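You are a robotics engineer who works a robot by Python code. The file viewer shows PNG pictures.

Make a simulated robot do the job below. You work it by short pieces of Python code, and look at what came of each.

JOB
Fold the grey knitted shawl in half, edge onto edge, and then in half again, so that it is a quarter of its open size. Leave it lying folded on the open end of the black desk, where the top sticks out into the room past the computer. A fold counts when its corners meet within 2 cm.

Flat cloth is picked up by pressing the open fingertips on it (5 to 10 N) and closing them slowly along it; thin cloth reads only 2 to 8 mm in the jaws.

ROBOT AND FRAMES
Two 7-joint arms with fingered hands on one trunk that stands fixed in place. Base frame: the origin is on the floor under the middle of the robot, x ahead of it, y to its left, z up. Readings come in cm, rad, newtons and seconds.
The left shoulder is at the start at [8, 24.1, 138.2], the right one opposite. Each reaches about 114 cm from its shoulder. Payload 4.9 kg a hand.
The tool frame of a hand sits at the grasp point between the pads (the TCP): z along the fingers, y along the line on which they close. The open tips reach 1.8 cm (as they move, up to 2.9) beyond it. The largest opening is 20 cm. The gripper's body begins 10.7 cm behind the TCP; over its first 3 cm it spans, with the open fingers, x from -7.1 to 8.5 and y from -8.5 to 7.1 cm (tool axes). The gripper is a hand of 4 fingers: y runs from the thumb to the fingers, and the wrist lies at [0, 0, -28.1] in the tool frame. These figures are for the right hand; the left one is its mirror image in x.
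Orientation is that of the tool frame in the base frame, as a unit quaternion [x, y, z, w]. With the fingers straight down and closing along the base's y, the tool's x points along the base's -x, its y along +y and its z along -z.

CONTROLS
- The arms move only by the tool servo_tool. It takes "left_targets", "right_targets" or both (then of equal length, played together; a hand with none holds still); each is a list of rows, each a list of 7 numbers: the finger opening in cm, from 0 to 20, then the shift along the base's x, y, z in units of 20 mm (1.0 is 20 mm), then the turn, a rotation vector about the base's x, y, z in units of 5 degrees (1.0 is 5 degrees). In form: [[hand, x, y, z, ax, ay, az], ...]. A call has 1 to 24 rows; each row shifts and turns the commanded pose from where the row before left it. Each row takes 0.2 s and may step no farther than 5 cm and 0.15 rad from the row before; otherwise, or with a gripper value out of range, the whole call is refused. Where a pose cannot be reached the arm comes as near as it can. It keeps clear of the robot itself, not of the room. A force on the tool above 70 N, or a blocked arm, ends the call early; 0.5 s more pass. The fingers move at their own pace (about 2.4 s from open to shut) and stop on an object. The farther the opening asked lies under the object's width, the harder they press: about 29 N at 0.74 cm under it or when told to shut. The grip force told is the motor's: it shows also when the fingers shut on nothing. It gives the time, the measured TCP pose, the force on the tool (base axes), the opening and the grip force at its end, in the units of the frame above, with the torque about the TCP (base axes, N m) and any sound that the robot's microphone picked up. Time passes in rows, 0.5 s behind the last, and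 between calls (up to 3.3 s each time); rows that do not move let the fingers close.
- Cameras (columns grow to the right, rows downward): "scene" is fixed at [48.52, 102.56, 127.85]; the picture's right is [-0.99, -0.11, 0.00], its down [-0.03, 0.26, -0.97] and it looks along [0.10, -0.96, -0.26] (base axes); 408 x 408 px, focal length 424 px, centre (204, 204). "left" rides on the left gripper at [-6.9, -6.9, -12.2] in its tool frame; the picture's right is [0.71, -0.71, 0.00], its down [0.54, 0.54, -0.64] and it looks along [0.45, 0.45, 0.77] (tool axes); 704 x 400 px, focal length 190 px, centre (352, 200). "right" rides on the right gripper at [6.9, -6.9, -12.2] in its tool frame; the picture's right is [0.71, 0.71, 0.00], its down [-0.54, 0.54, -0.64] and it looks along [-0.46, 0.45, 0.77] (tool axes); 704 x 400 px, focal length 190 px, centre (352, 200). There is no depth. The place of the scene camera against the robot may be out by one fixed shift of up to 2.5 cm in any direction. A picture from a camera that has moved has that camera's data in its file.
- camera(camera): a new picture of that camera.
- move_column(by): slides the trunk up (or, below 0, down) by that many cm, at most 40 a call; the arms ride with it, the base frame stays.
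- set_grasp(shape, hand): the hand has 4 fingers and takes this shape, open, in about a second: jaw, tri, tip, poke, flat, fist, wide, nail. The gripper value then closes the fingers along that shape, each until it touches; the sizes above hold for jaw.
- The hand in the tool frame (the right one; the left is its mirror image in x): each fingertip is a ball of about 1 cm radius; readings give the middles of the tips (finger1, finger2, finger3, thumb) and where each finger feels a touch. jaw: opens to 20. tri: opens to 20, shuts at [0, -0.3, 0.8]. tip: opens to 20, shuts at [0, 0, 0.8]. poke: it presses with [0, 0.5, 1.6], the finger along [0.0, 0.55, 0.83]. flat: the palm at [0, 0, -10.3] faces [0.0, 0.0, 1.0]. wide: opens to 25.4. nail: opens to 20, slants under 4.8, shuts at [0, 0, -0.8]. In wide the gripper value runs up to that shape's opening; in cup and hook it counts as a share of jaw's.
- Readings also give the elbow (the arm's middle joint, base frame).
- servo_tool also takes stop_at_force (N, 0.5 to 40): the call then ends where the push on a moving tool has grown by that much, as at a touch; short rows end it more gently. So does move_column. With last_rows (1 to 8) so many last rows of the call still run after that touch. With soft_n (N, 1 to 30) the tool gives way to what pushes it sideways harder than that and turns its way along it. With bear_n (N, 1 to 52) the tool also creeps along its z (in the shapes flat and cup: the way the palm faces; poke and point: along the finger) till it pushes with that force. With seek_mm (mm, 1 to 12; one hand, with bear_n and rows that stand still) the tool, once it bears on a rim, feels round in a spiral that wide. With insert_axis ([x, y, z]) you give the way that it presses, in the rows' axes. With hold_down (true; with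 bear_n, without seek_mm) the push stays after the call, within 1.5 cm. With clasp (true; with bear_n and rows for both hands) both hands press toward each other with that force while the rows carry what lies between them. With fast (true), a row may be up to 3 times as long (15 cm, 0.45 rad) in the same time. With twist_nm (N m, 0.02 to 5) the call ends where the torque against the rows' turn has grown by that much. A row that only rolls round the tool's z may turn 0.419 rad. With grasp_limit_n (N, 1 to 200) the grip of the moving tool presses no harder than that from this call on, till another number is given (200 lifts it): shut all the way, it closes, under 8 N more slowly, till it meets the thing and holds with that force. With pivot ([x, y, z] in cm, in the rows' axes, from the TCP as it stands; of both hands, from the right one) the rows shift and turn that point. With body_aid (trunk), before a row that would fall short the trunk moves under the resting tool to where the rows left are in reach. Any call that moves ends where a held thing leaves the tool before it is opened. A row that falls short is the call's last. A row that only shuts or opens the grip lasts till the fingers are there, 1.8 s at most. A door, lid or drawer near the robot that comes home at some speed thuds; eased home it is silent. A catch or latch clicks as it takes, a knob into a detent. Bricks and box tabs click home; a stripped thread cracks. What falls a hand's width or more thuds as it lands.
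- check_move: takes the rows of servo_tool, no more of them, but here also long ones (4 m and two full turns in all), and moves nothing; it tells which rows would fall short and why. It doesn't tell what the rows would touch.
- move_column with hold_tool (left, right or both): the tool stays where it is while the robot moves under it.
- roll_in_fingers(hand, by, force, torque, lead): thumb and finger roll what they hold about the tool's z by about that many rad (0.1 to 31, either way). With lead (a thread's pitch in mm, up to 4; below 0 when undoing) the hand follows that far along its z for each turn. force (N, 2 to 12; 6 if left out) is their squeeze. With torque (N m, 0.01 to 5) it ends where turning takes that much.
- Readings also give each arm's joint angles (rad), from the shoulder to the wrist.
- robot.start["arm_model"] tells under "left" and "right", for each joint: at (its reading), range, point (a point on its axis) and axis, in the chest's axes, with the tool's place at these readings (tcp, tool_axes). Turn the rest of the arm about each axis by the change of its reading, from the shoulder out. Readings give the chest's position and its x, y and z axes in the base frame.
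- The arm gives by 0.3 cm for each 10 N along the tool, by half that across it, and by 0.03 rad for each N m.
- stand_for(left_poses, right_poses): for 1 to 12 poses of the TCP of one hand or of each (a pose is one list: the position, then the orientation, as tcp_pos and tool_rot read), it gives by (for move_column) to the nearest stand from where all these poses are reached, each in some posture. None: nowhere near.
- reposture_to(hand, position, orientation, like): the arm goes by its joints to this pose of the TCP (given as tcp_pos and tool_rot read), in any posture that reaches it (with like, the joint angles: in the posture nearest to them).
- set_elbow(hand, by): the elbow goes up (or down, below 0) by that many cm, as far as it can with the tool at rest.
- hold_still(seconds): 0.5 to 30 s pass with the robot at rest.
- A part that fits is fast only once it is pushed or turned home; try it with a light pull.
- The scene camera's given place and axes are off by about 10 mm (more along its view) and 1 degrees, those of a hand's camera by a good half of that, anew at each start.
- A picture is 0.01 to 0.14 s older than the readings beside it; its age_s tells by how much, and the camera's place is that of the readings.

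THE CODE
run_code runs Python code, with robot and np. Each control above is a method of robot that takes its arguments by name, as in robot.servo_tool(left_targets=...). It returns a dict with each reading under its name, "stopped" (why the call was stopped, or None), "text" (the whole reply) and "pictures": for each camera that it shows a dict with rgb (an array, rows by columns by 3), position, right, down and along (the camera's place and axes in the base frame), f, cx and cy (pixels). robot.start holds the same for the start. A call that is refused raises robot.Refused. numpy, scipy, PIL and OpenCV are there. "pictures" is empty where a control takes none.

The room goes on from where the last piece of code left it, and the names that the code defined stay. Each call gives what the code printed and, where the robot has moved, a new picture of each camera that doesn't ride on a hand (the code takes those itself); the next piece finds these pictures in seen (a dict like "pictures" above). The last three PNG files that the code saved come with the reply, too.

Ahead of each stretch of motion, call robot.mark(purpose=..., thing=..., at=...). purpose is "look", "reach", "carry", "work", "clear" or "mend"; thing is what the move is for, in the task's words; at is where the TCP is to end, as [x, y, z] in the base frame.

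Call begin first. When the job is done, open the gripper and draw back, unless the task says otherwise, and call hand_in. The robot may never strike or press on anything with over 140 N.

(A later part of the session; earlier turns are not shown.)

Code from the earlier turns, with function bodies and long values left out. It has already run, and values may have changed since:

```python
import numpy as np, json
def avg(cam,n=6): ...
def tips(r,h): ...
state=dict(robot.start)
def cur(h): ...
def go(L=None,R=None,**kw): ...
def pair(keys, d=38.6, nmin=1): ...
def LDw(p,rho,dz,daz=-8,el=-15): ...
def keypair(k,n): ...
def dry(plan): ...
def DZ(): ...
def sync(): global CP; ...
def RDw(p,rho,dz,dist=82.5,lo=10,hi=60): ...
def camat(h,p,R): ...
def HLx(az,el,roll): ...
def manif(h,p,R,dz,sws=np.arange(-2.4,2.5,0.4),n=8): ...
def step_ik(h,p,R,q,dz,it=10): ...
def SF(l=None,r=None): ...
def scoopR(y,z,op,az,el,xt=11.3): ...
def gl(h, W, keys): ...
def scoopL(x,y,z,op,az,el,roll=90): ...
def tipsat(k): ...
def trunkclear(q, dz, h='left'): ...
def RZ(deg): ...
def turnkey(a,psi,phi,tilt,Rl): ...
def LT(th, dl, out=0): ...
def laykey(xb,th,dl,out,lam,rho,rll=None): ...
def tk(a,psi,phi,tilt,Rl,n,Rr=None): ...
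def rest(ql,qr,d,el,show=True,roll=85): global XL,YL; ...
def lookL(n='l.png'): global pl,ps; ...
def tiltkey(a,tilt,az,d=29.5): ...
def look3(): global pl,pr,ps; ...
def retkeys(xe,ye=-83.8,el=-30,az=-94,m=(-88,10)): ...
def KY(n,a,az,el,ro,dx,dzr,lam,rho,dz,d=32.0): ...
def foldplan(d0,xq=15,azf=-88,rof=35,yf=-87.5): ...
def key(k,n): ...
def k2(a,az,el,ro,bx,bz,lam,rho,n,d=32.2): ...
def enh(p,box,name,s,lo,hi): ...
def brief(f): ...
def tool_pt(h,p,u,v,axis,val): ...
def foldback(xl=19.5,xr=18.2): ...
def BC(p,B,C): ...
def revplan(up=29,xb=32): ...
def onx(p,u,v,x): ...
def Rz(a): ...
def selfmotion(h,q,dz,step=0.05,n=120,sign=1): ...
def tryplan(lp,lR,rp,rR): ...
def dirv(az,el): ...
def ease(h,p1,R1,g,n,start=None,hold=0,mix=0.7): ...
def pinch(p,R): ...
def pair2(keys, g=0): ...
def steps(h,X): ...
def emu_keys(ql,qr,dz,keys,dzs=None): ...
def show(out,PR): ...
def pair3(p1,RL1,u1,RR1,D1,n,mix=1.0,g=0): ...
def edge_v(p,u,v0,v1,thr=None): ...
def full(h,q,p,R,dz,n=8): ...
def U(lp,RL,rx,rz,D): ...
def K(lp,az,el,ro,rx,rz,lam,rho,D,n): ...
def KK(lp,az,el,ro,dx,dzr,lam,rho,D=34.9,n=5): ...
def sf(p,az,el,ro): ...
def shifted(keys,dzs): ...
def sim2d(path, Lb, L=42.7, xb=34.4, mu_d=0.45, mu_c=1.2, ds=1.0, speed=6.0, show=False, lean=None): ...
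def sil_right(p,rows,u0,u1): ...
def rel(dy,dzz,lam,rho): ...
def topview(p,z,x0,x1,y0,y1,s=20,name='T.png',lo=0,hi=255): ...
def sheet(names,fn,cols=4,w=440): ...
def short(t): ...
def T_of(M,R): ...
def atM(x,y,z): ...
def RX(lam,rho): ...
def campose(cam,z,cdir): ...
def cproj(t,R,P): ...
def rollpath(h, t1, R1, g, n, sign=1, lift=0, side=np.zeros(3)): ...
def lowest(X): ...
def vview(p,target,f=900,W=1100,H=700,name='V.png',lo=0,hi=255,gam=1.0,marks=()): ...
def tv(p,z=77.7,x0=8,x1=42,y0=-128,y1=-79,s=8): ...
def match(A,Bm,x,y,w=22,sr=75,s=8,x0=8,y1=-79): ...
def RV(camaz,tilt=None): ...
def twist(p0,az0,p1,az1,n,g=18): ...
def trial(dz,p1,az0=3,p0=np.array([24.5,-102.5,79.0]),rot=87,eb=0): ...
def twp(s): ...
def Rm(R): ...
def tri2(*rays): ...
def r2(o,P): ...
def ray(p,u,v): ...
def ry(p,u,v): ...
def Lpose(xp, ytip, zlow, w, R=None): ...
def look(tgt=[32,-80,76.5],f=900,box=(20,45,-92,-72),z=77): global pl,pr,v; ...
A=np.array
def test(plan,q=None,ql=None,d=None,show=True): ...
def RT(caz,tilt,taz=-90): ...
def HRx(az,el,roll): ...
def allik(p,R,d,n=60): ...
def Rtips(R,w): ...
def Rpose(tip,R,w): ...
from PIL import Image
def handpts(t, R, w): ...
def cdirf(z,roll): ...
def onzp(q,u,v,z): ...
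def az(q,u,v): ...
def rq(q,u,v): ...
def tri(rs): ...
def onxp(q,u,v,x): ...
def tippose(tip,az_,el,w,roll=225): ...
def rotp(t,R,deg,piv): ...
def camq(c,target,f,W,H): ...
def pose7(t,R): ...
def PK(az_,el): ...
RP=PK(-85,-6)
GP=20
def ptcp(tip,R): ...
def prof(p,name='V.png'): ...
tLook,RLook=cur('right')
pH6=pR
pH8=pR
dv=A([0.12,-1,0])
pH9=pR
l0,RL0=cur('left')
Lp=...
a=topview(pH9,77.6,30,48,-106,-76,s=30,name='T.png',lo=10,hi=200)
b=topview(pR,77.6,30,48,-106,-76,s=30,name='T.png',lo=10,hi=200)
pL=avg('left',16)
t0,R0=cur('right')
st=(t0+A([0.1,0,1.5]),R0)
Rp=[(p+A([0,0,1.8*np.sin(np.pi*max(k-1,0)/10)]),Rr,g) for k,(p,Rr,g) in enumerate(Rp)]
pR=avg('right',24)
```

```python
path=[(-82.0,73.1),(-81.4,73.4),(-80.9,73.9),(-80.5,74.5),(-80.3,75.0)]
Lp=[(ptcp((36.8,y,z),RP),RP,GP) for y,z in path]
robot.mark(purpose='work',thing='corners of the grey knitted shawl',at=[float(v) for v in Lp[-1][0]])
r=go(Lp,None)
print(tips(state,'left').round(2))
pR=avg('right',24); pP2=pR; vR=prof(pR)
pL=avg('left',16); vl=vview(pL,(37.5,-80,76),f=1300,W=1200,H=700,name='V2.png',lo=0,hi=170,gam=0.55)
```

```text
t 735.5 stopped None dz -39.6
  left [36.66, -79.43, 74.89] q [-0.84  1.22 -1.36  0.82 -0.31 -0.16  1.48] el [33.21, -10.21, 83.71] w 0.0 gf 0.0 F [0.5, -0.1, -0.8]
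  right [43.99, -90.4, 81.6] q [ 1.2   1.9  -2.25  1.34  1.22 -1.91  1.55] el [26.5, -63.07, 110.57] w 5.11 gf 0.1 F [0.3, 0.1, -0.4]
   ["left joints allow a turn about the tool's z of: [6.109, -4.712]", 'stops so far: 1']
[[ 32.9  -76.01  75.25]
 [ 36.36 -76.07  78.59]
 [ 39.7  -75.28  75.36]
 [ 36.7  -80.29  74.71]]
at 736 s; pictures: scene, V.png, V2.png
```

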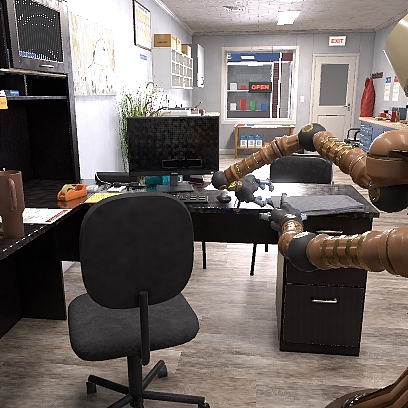

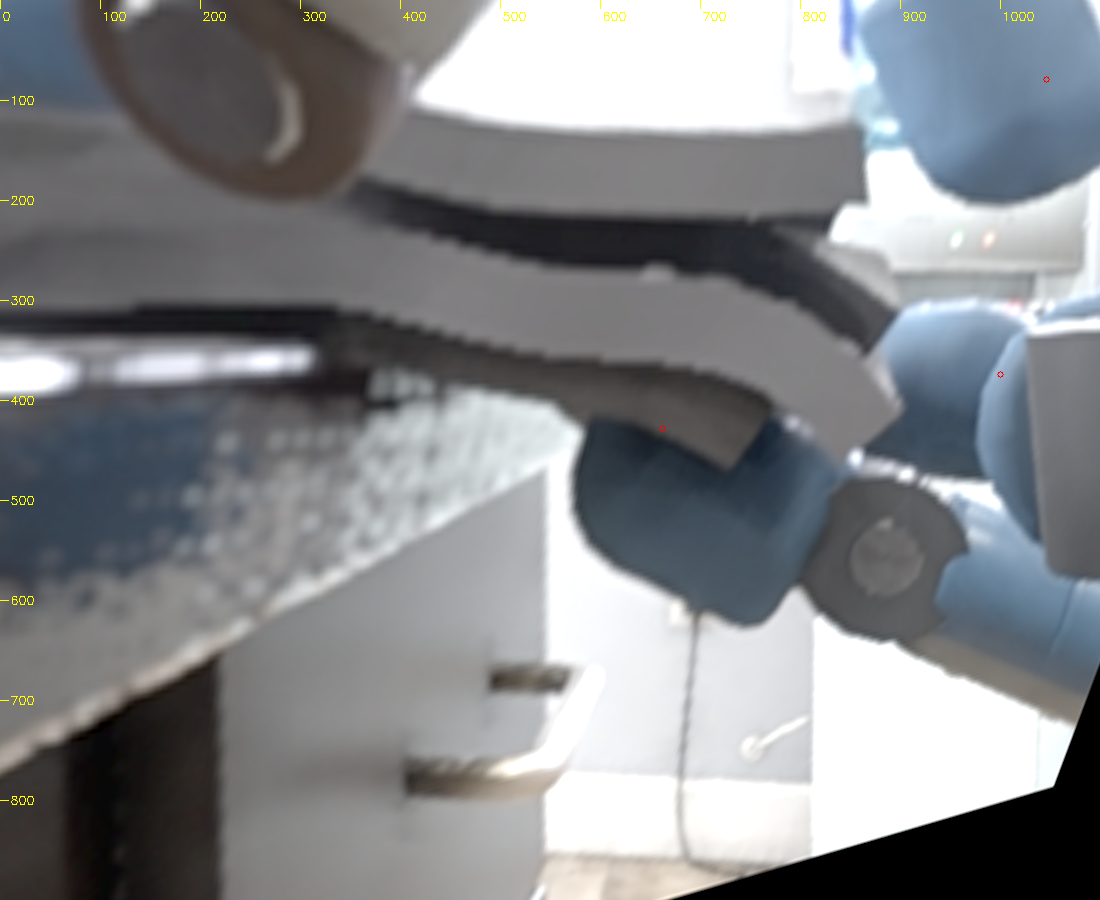

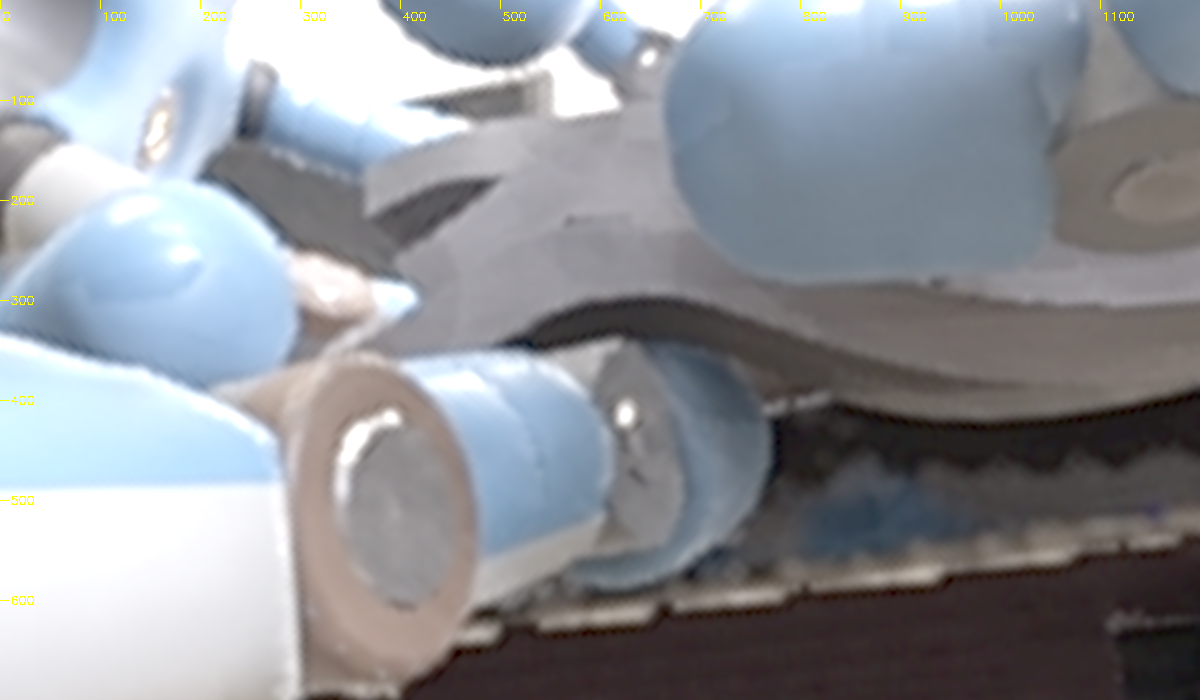

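```python
path=[(-79.7,75.2),(-79.1,75.6),(-78.6,75.9),(-78.25,76.1),(-78.05,76.4)]
Lp=[(ptcp((37.0,y,z),RP),RP,GP) for y,z in path]
robot.mark(purpose='work',thing='upper layers of the grey knitted shawl',at=[float(v) for v in Lp[-1][0]])
r=go(Lp,None)
print(tips(state,'left').round(2))
pR=avg('right',16); vR=prof(pR)
pL=avg('left',12); vl=vview(pL,(37.5,-80,76),f=1100,W=1200,H=700,name='V2.png',lo=0,hi=170,gam=0.55)
```

```text
t 737.0 stopped None dz -39.6
  left [36.79, -77.28, 76.44] q [-0.75  1.23 -1.42  0.97 -0.24 -0.23  1.47] el [36.02, -7.59, 83.92] w 0.0 gf 0.1 F [-0.7, 0.0, -0.6]
  right [44.0, -90.4, 81.6] q [ 1.2   1.9  -2.25  1.34  1.22 -1.91  1.55] el [26.5, -63.07, 110.57] w 5.11 gf 0.1 F [-0.5, 0.0, 0.5]
   ["left joints allow a turn about the tool's z of: [5.934, -4.538]", 'stops so far: 1']
[[ 33.03 -73.86  76.8 ]
 [ 36.52 -73.88  80.11]
 [ 39.83 -73.13  76.85]
 [ 36.83 -78.14  76.26]]
at 737 s; pictures: scene, V.png, V2.png
```

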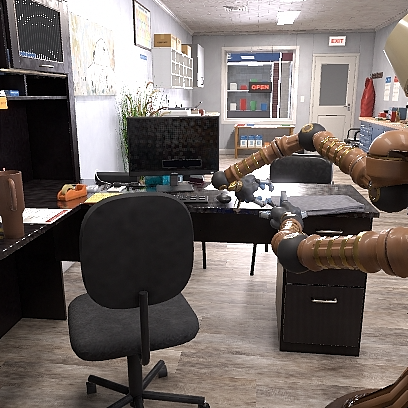

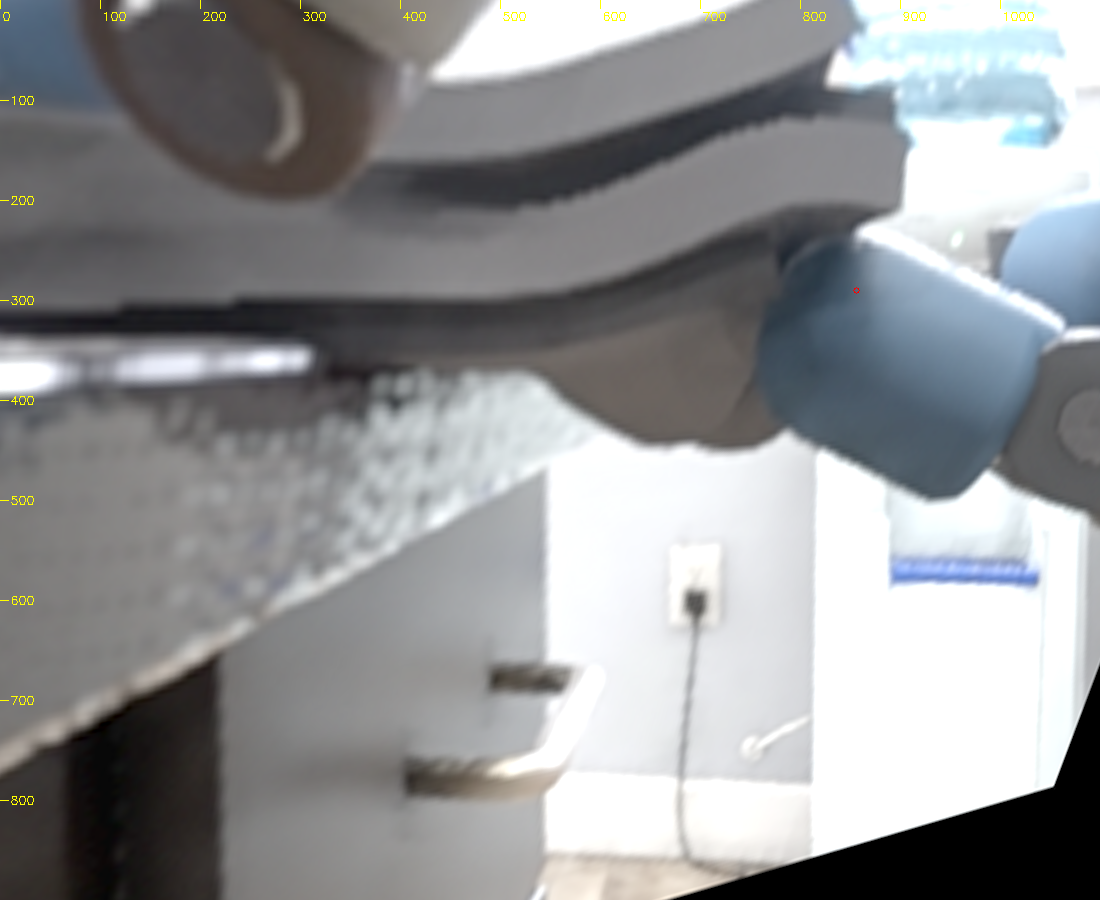

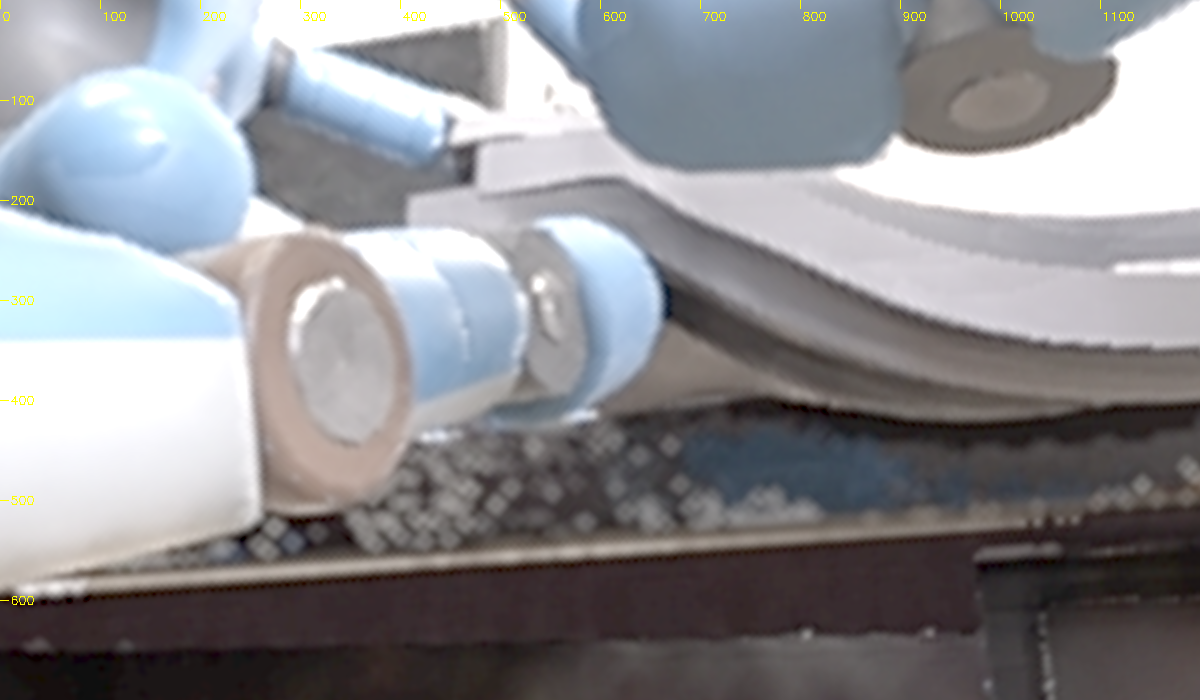

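```python
t0,R0=cur('left')
Lp=[(t0+A(d),RP,GP) for d in [(0.15,0.18,0),(0.3,0.36,0.0)]]
r=go(Lp,None)
print(tips(state,'left').round(2))
pR=avg('right',16); vR=prof(pR)
```

```text
t 737.6 stopped None dz -39.6
  left [37.16, -76.84, 76.43] q [-0.74  1.23 -1.43  0.99 -0.23 -0.23  1.46] el [36.57, -7.69, 84.38] w 0.0 gf 0.0 F [0.9, -0.7, -0.3]
  right [44.0, -90.39, 81.6] q [ 1.2   1.9  -2.25  1.34  1.22 -1.91  1.55] el [26.5, -63.07, 110.57] w 5.11 gf 0.1 F [-0.4, -0.3, 0.6]
   ["left joints allow a turn about the tool's z of: [5.934, -4.538]", 'stops so far: 1']
[[ 33.42 -73.39  76.78]
 [ 36.89 -73.46  80.12]
 [ 40.23 -72.71  76.89]
 [ 37.19 -77.7   76.25]]
at 738 s; pictures: scene, V.png
```

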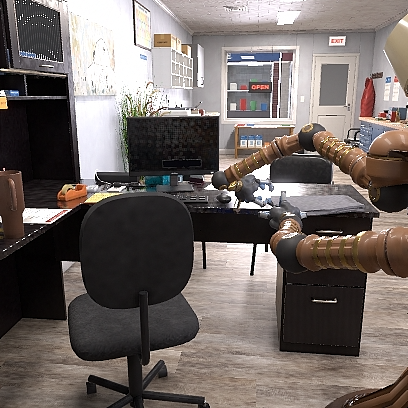

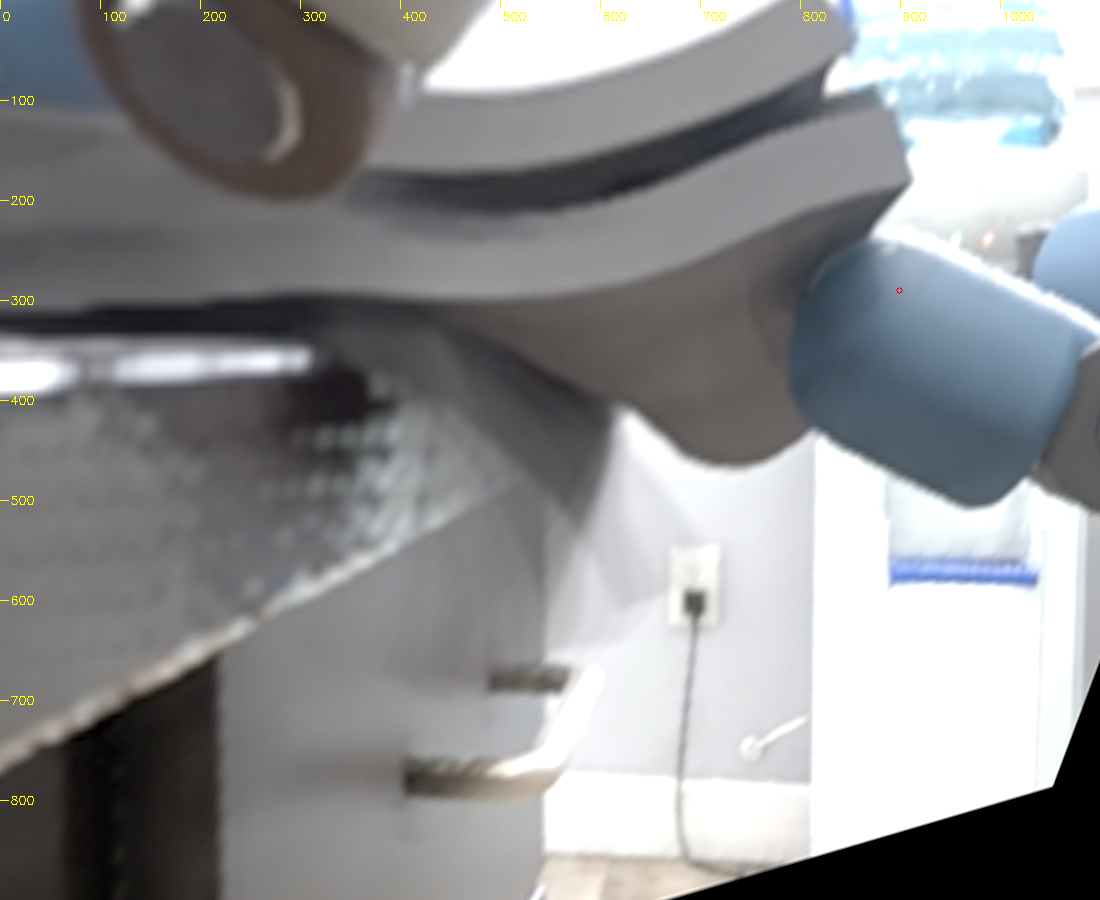

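```python
path=[(-78.2,75.9),(-78.8,75.6),(-79.4,75.45),(-80.0,75.4)]
Lp=[(ptcp((37.0,y,z),RP),RP,GP) for y,z in path]
robot.mark(purpose='reach',thing='bottom layer of the grey knitted shawl',at=[float(v) for v in ptcp((37,-82.1,75.4),RP)])
r=go(Lp,None)
print(tips(state,'left').round(2))
pR=avg('right',12); vR=prof(pR)
```

```text
t 739.2 stopped None dz -39.6
  left [36.8, -79.11, 75.46] q [-0.83  1.22 -1.35  0.84 -0.28 -0.16  1.46] el [33.63, -9.83, 83.71] w 0.0 gf 0.0 F [0.5, 0.4, -0.8]
  right [44.0, -90.39, 81.61] q [ 1.2   1.9  -2.25  1.34  1.22 -1.91  1.55] el [26.5, -63.07, 110.57] w 5.11 gf 0.0 F [0.6, 0.4, 0.6]
   ["left joints allow a turn about the tool's z of: [6.109, -4.712]", 'stops so far: 1']
[[ 33.06 -75.66  75.81]
 [ 36.53 -75.73  79.15]
 [ 39.87 -74.98  75.92]
 [ 36.86 -79.81  75.5 ]]
at 739 s; pictures: scene, V.png
```

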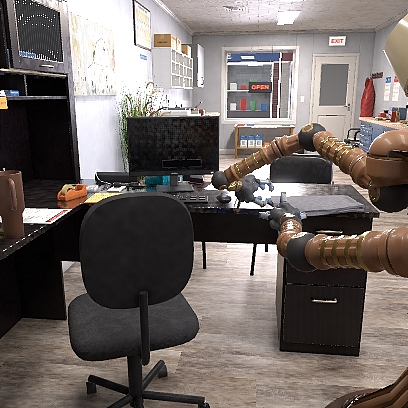

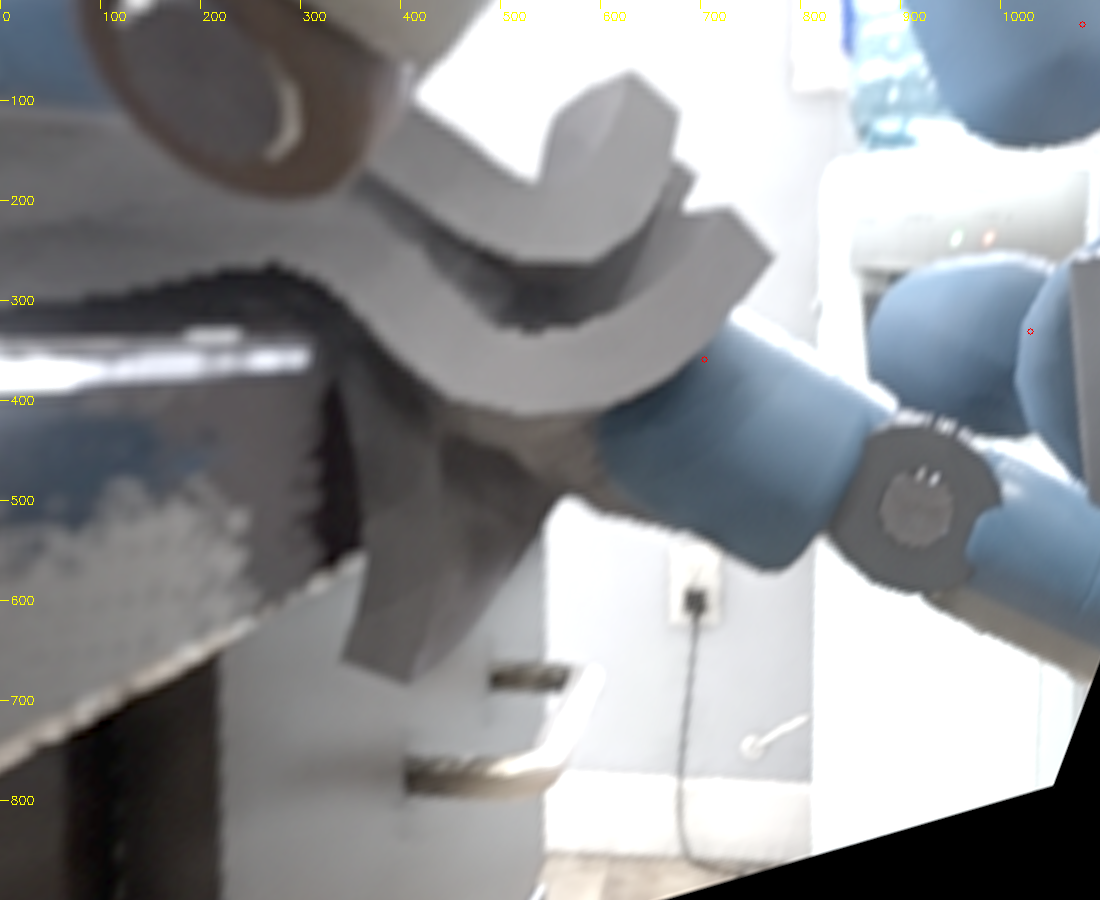

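```python
path=[(37.4,-79.85,75.1),(37.9,-79.9,74.6),(38.3,-80.1,74.2),(37.6,-80.4,73.9),(36.8,-80.7,73.7),(36.0,-81.0,73.6),(36.6,-81.3,73.6),(37.2,-81.5,73.7)]
Lp=[(ptcp(p,RP),RP,GP) for p in path]
r=go(Lp,None)
print(tips(state,'left').round(2))
pR=avg('right',12); vR=prof(pR)
pL=avg('left',12); vl=vview(pL,(36.5,-81,75),f=1100,W=1200,H=700,name='V2.png',lo=0,hi=170,gam=0.55)
```

```text
t 741.2 stopped None dz -39.6
  left [37.2, -80.69, 73.94] q [-0.92  1.18 -1.22  0.68 -0.36 -0.08  1.43] el [30.06, -11.65, 83.15] w 0.0 gf 0.0 F [-0.3, -0.5, 0.1]
  right [43.98, -90.4, 81.6] q [ 1.2   1.9  -2.25  1.34  1.22 -1.91  1.55] el [26.5, -63.07, 110.57] w 5.11 gf 0.1 F [-0.1, 0.0, 0.8]
   ["left joints allow a turn about the tool's z of: [6.109, -4.712]", 'stops so far: 1']
[[ 33.44 -77.27  74.29]
 [ 36.91 -77.3   77.62]
 [ 40.24 -76.53  74.38]
 [ 37.21 -81.46  73.84]]
at 741 s; pictures: scene, V.png, V2.png
```

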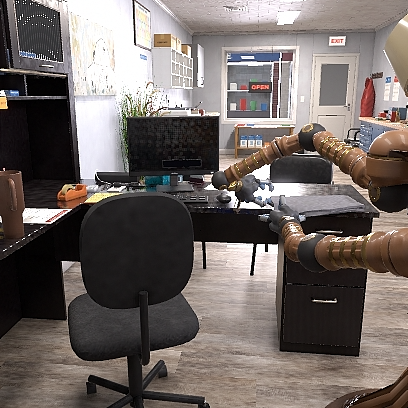

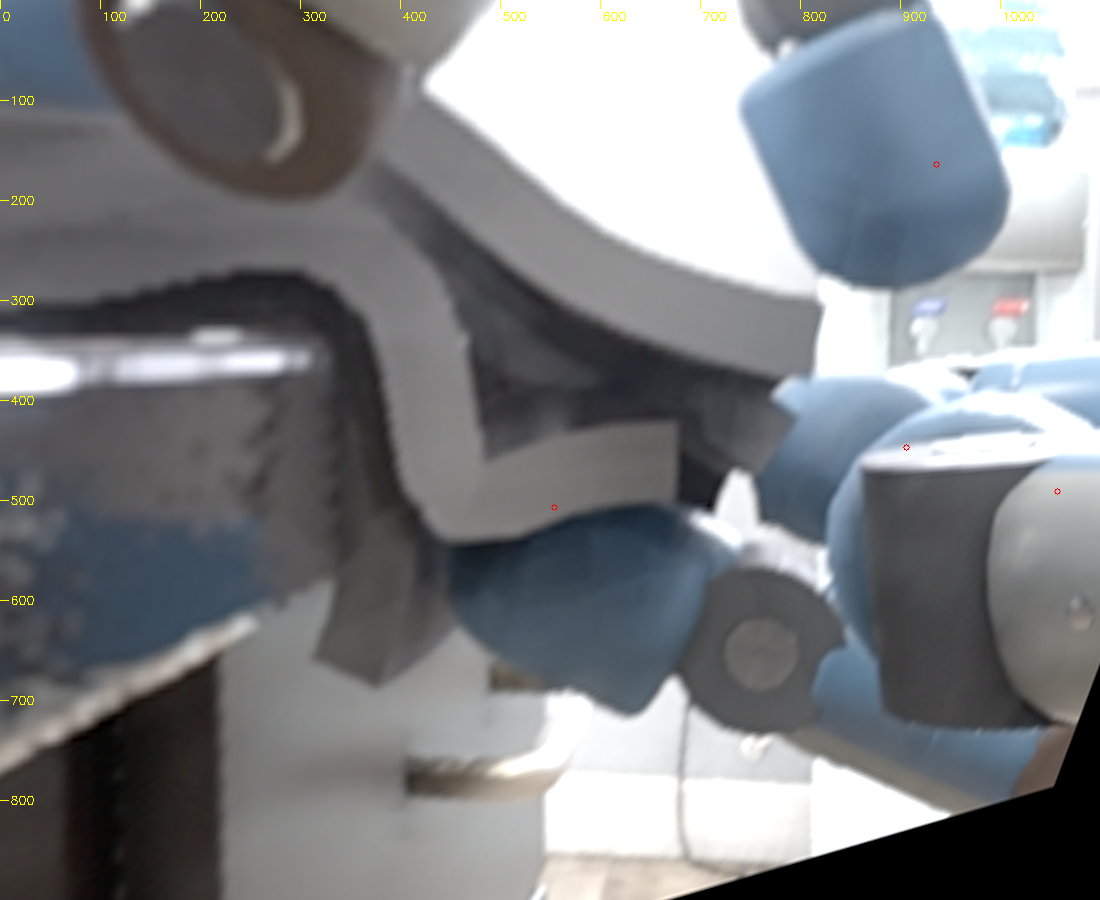

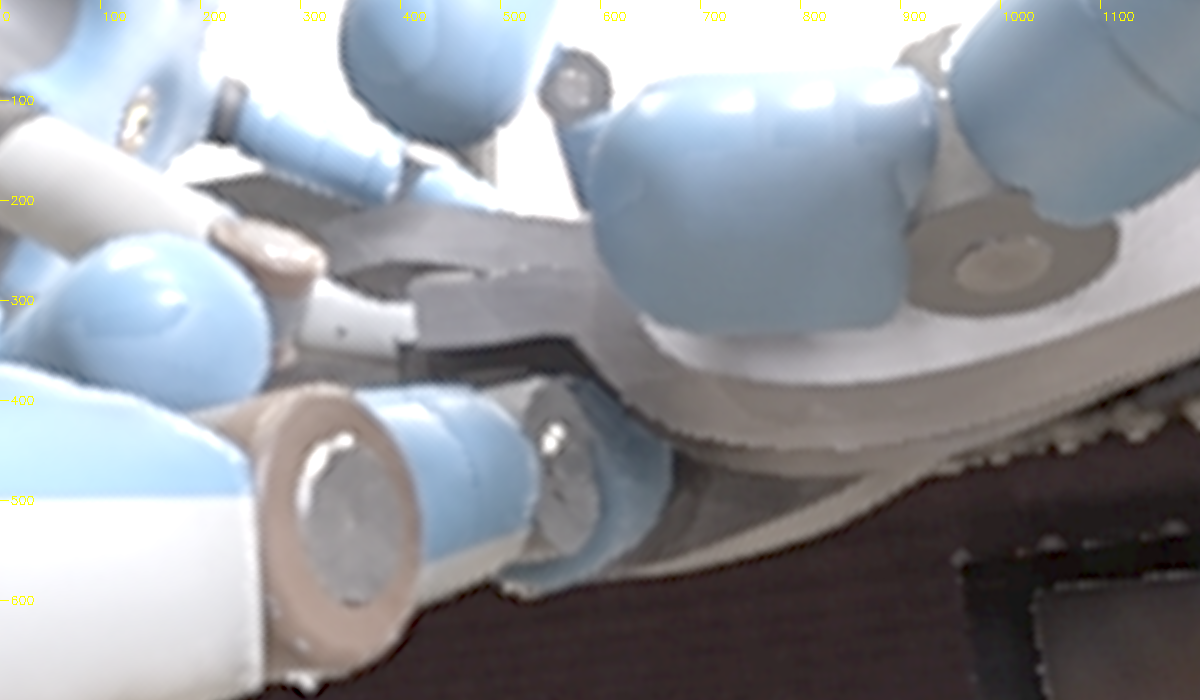

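```python
path=[(37.8,-81.6,74.2),(38.2,-81.6,74.8),(37.5,-81.6,75.3),(36.7,-81.6,75.8),(36.0,-81.7,76.2),(36.6,-81.9,76.4),(37.2,-81.9,76.2),(37.0,-81.8,75.8)]
Lp=[(ptcp(p,RP),RP,GP) for p in path]
r=go(Lp,None,stop_at_force=4)
print(tips(state,'left').round(2))
pR=avg('right',12); vR=prof(pR)
pL=avg('left',12); vl=vview(pL,(36.5,-81,75),f=1100,W=1200,H=700,name='V2.png',lo=0,hi=170,gam=0.55)
```

```text
t 744.1 stopped None dz -39.6
  left [37.06, -81.03, 75.81] q [-0.91  1.22 -1.28  0.7  -0.3  -0.1   1.44] el [31.12, -12.02, 84.35] w 0.0 gf 0.0 F [-0.2, -0.7, 0.0]
  right [44.0, -90.39, 81.61] q [ 1.2   1.9  -2.25  1.34  1.22 -1.91  1.55] el [26.5, -63.07, 110.57] w 5.11 gf 0.1 F [0.5, -0.3, -0.3]
   ["left joints allow a turn about the tool's z of: [6.109, -4.712]", 'stops so far: 1']
[[ 33.3  -77.61  76.16]
 [ 36.77 -77.64  79.49]
 [ 40.1  -76.87  76.25]
 [ 37.07 -81.8   75.71]]
at 744 s; pictures: scene, V.png, V2.png
```

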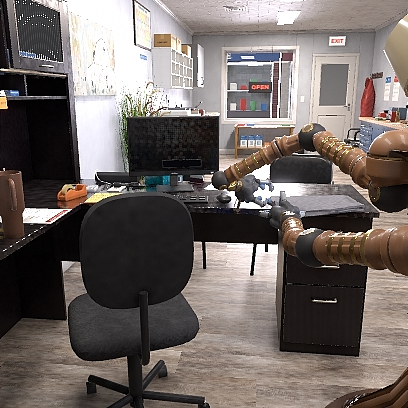

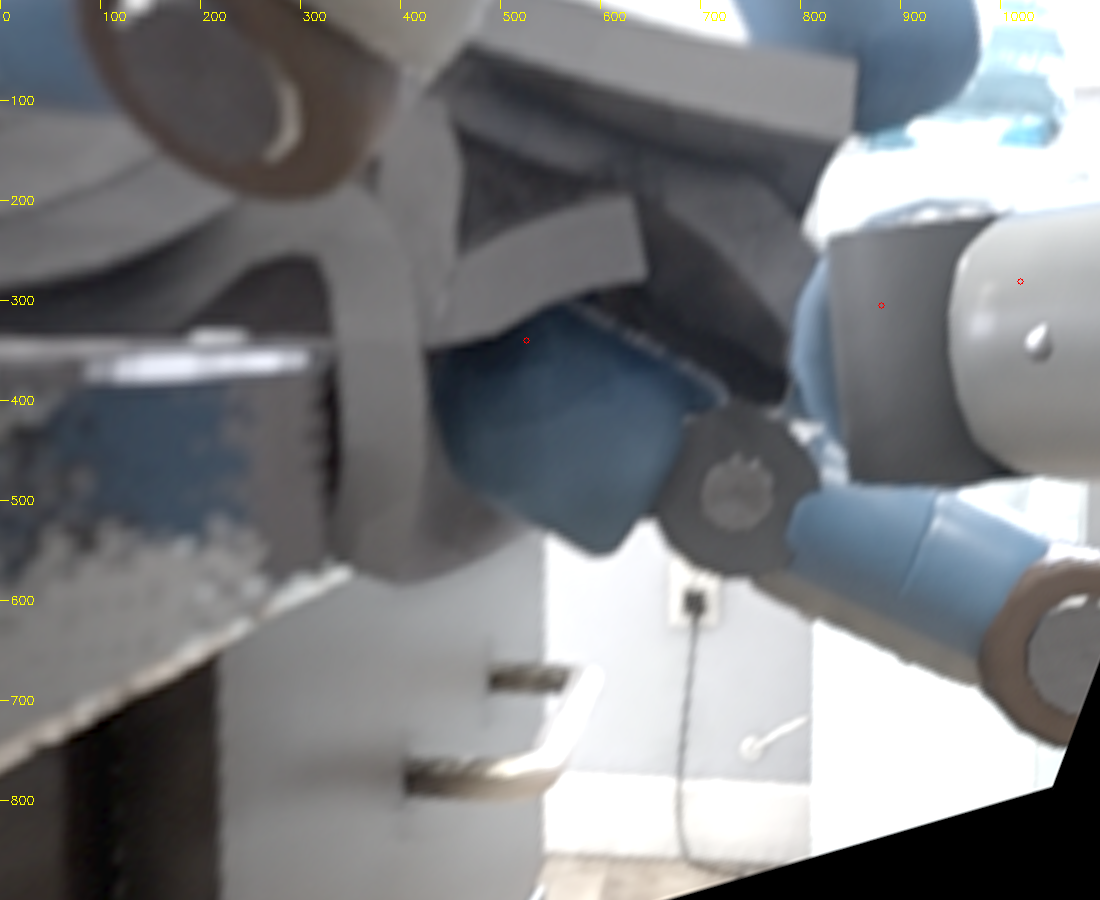

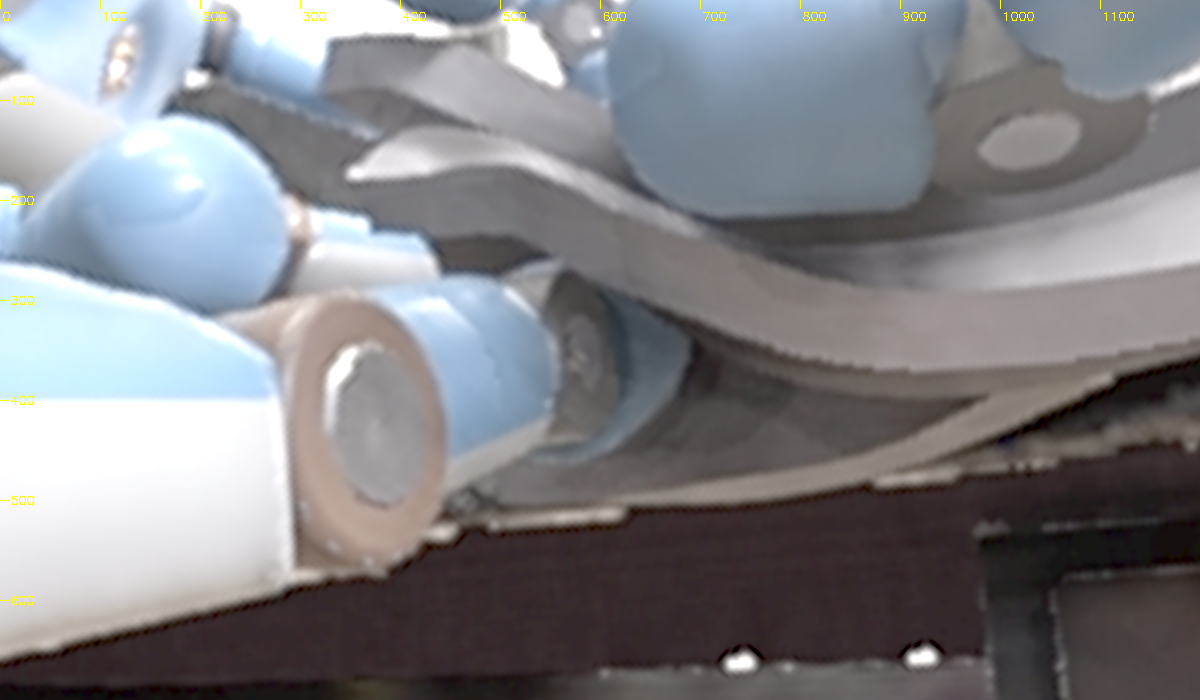

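```python
Lp=[(ptcp((37.0,-81.8-0.14*k,75.55),RP),RP,GP) for k in range(1,7)]
r=go(Lp,None,stop_at_force=3)
print(tips(state,'left')[3].round(2))
pR=avg('right',8); vR=prof(pR)
t,R,i,T=tippose((42.5,-96.8,80.0),-135,-48,8)
Rp=ease('right',t,R,8,10)
Rp=[(p+A([0,0,1.8*np.sin(np.pi*(k+1)/10)**0.8 if k<9 else 0]),Rr,g) for k,(p,Rr,g) in enumerate(Rp)]
robot.mark(purpose='reach',thing='inner layers of the grey knitted shawl',at=[float(v) for v in t])
r=go(None,Rp)
T=tips(state,'right'); print(T.round(2))
pR=avg('right',12); pH11=pR
vr=vview(pR,(41.5,-97.5,77.5),f=1100,W=1200,H=700,name='V2.png',lo=0,hi=220,gam=0.8,marks=[T[3]])
a=topview(pH6,77.6,30,48,-106,-76,s=30,name='T.png',lo=10,hi=200); b=topview(pR,77.6,30,48,-106,-76,s=30,name='T.png',lo=10,hi=200)
Image.fromarray(np.hstack([a,b])).save('T.png')
```

```text
t 745.7 stopped stopped in row 5 (left hand): the force on the tool changed by as much as was asked; the commanded pose now lies on the row's line, as far along as the tool got dz -39.6
  left [36.99, -81.3, 75.59] q [-0.92  1.22 -1.26  0.68 -0.31 -0.09  1.43] el [30.31, -12.19, 84.31] w 0.0 gf 0.0 F [0.0, 2.3, 0.0]
  right [43.99, -90.4, 81.6] q [ 1.2   1.9  -2.25  1.34  1.22 -1.91  1.55] el [26.97, -62.93, 110.98] w 5.11 gf 0.2 F [0.3, 0.8, 0.3]
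   ["left joints allow a turn about the tool's z of: [6.109, -4.712]", 'stops so far: 1', "stopped in row 5 (left hand): the force on the tool changed by as much as was asked; the commanded pose now lies on the row's line, as far along as the tool got"]
[ 37.08 -82.11  75.63]
t 748.2 stopped None dz -39.8
  left [36.95, -81.3, 75.59] q [-0.92  1.23 -1.27  0.68 -0.3  -0.08  1.44] el [30.57, -11.99, 84.59] w 0.0 gf 0.0 F [0.7, 2.5, 0.0]
  right [40.49, -99.11, 84.13] q [ 1.44  1.91 -1.96  1.16  1.37 -1.67  1.99] el [17.28, -66.05, 111.64] w 8.04 gf 0.0 F [-0.2, -0.1, 0.0]
   ["right joints allow a turn about the tool's z of: [1.047, -4.887]", 'stops so far: 1']
[[  43.6  -102.9    83.53]
 [  37.52 -102.15   86.84]
 [  36.59  -95.88   83.56]
 [  42.7   -96.81   80.19]]
at 748 s; pictures: scene, V.png, V2.png, T.png
```

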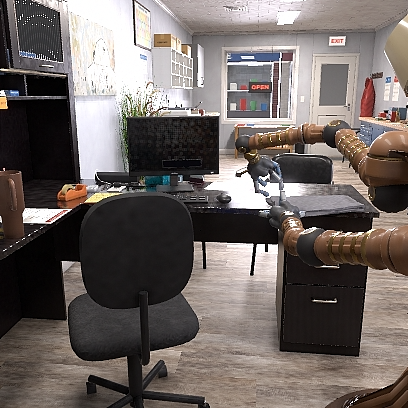

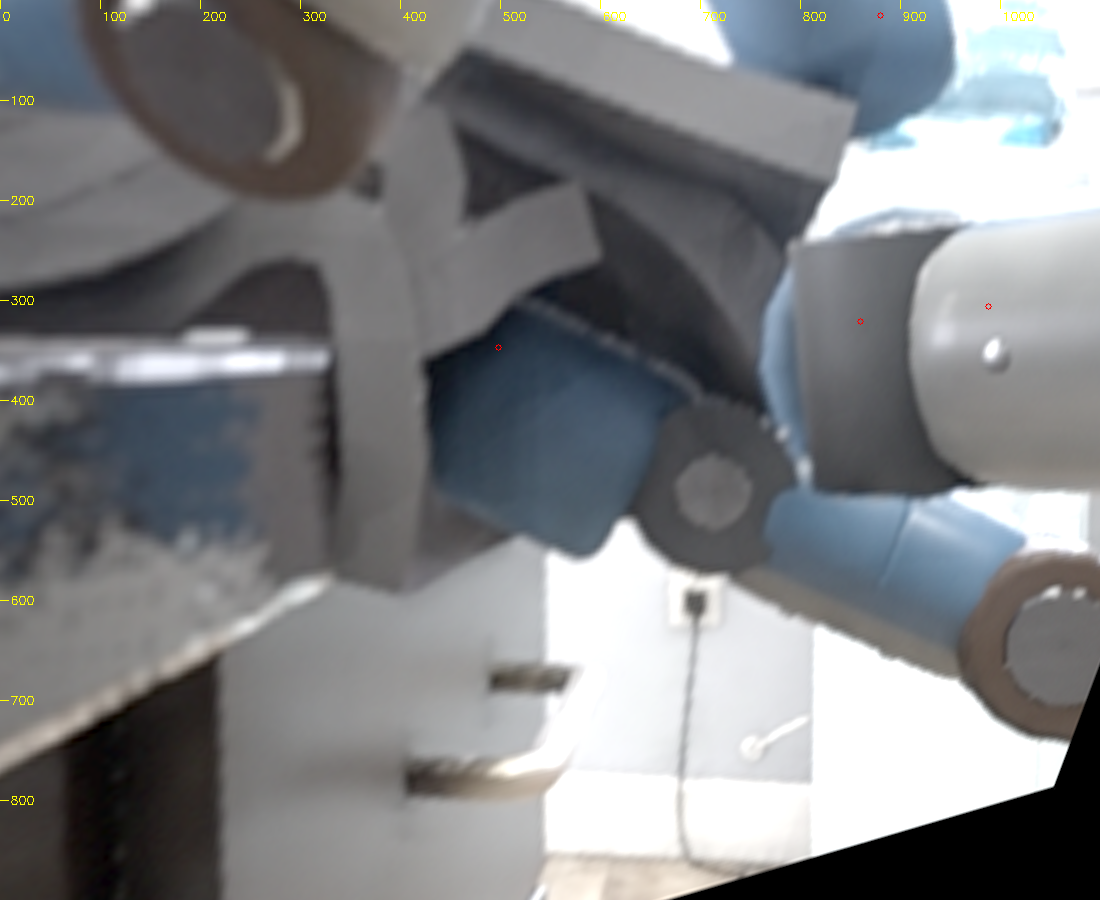

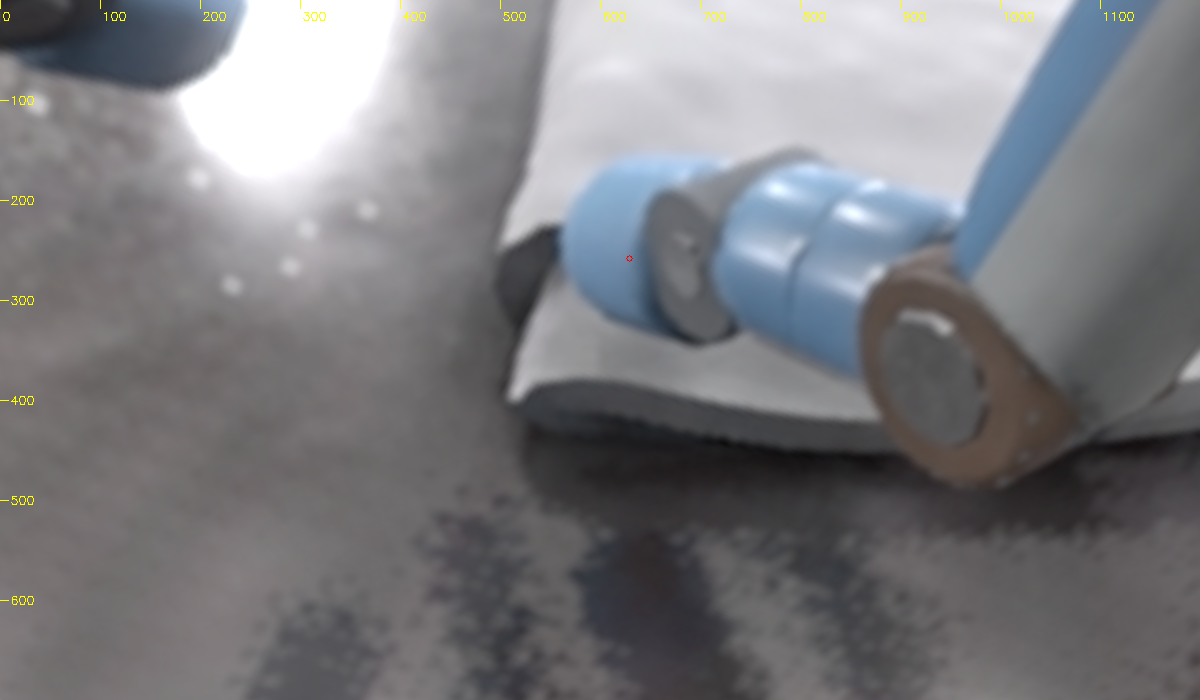

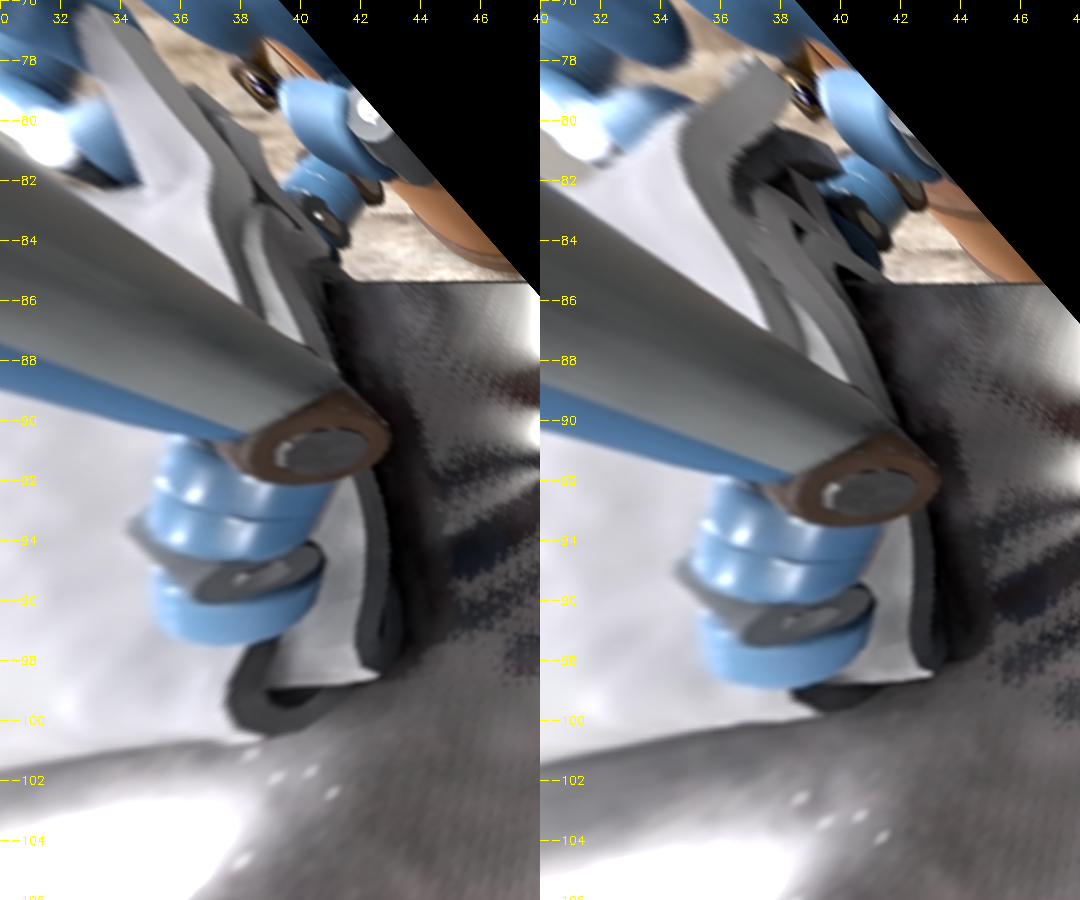

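```python
t0,R0=cur('right')
Rp=[(t0+A([-0.05,0.35,-0.6]),R0,8),(t0+A([-0.1,0.65,-1.2]),R0,8),(t0+A([-0.15,0.7,-1.7]),R0,8)]+[(t0+A([-0.15,0.7,-1.7-0.2*k]),R0,8) for k in range(1,8)]
r=go(None,Rp,stop_at_force=2.6)
print(tips(state,'right')[3].round(2))
pH12=avg('right',8)
t0,R0=cur('right'); l0,RL0=cur('left')
Rp=[(t0+dv*0.26*k+A([0,0,-0.08]),R0,8) for k in range(1,6)]+[(t0+dv*1.3+A([0,0,-0.08]),R0,8)]*3
Lp=[(l0+A([0,-0.2,-0.2]),RP,GP)]*8
robot.mark(purpose='work',thing='inner layers of the grey knitted shawl',at=[float(v) for v in Rp[-1][0]])
r=go(Lp,Rp)
print(tips(state,'left')[3].round(2),tips(state,'right')[3].round(2))
pR=avg('right',10); pH13=pR
a=topview(pH12,77.6,30,48,-106,-76,s=30,name='T.png',lo=10,hi=200); b=topview(pR,77.6,30,48,-106,-76,s=30,name='T.png',lo=10,hi=200)
Image.fromarray(np.hstack([a,b])).save('T.png')
pL=avg('left',12); vl=vview(pL,(35.5,-82,75),f=1100,W=1200,H=700,name='V.png',lo=0,hi=170,gam=0.55)
```

```text
t 750.9 stopped stopped in row 10 (right hand): the force on the tool changed by as much as was asked; the commanded pose now lies on the row's line, as far along as the tool got dz -39.8
  left [36.98, -81.33, 75.55] q [-0.92  1.23 -1.27  0.68 -0.3  -0.08  1.44] el [30.67, -12.14, 84.48] w 0.0 gf 0.1 F [0.3, 1.2, -0.1]
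  right [40.21, -98.1, 81.37] q [ 1.46  1.88 -1.96  1.21  1.35 -1.66  2.04] el [16.57, -66.24, 110.45] w 7.94 gf 0.0 F [0.0, 0.3, 3.5]
   ["right joints allow a turn about the tool's z of: [1.047, -5.061]", 'stops so far: 1', "stopped in row 10 (right hand): the force on the tool changed by as much as was asked; the commanded pose now lies on the row's line, as far along as the tool got"]
[ 42.36 -95.88  77.58]
t 752.6 stopped None dz -39.7
  left [36.88, -81.26, 75.59] q [-0.93  1.22 -1.26  0.66 -0.31 -0.07  1.43] el [30.18, -12.13, 84.02] w 0.0 gf 0.0 F [0.1, 3.5, 0.0]
  right [40.39, -99.5, 81.47] q [ 1.44  1.86 -1.96  1.14  1.34 -1.66  1.99] el [17.44, -66.51, 109.88] w 7.91 gf 0.1 F [-0.6, 3.0, 4.4]
   ["left joints allow a turn about the tool's z of: [6.109, -4.712]", "right joints allow a turn about the tool's z of: [1.047, -4.887]", 'stops so far: 1']
[ 36.97 -82.05  75.52] [ 42.58 -97.25  77.61]
at 753 s; pictures: scene, T.png, V.png
```

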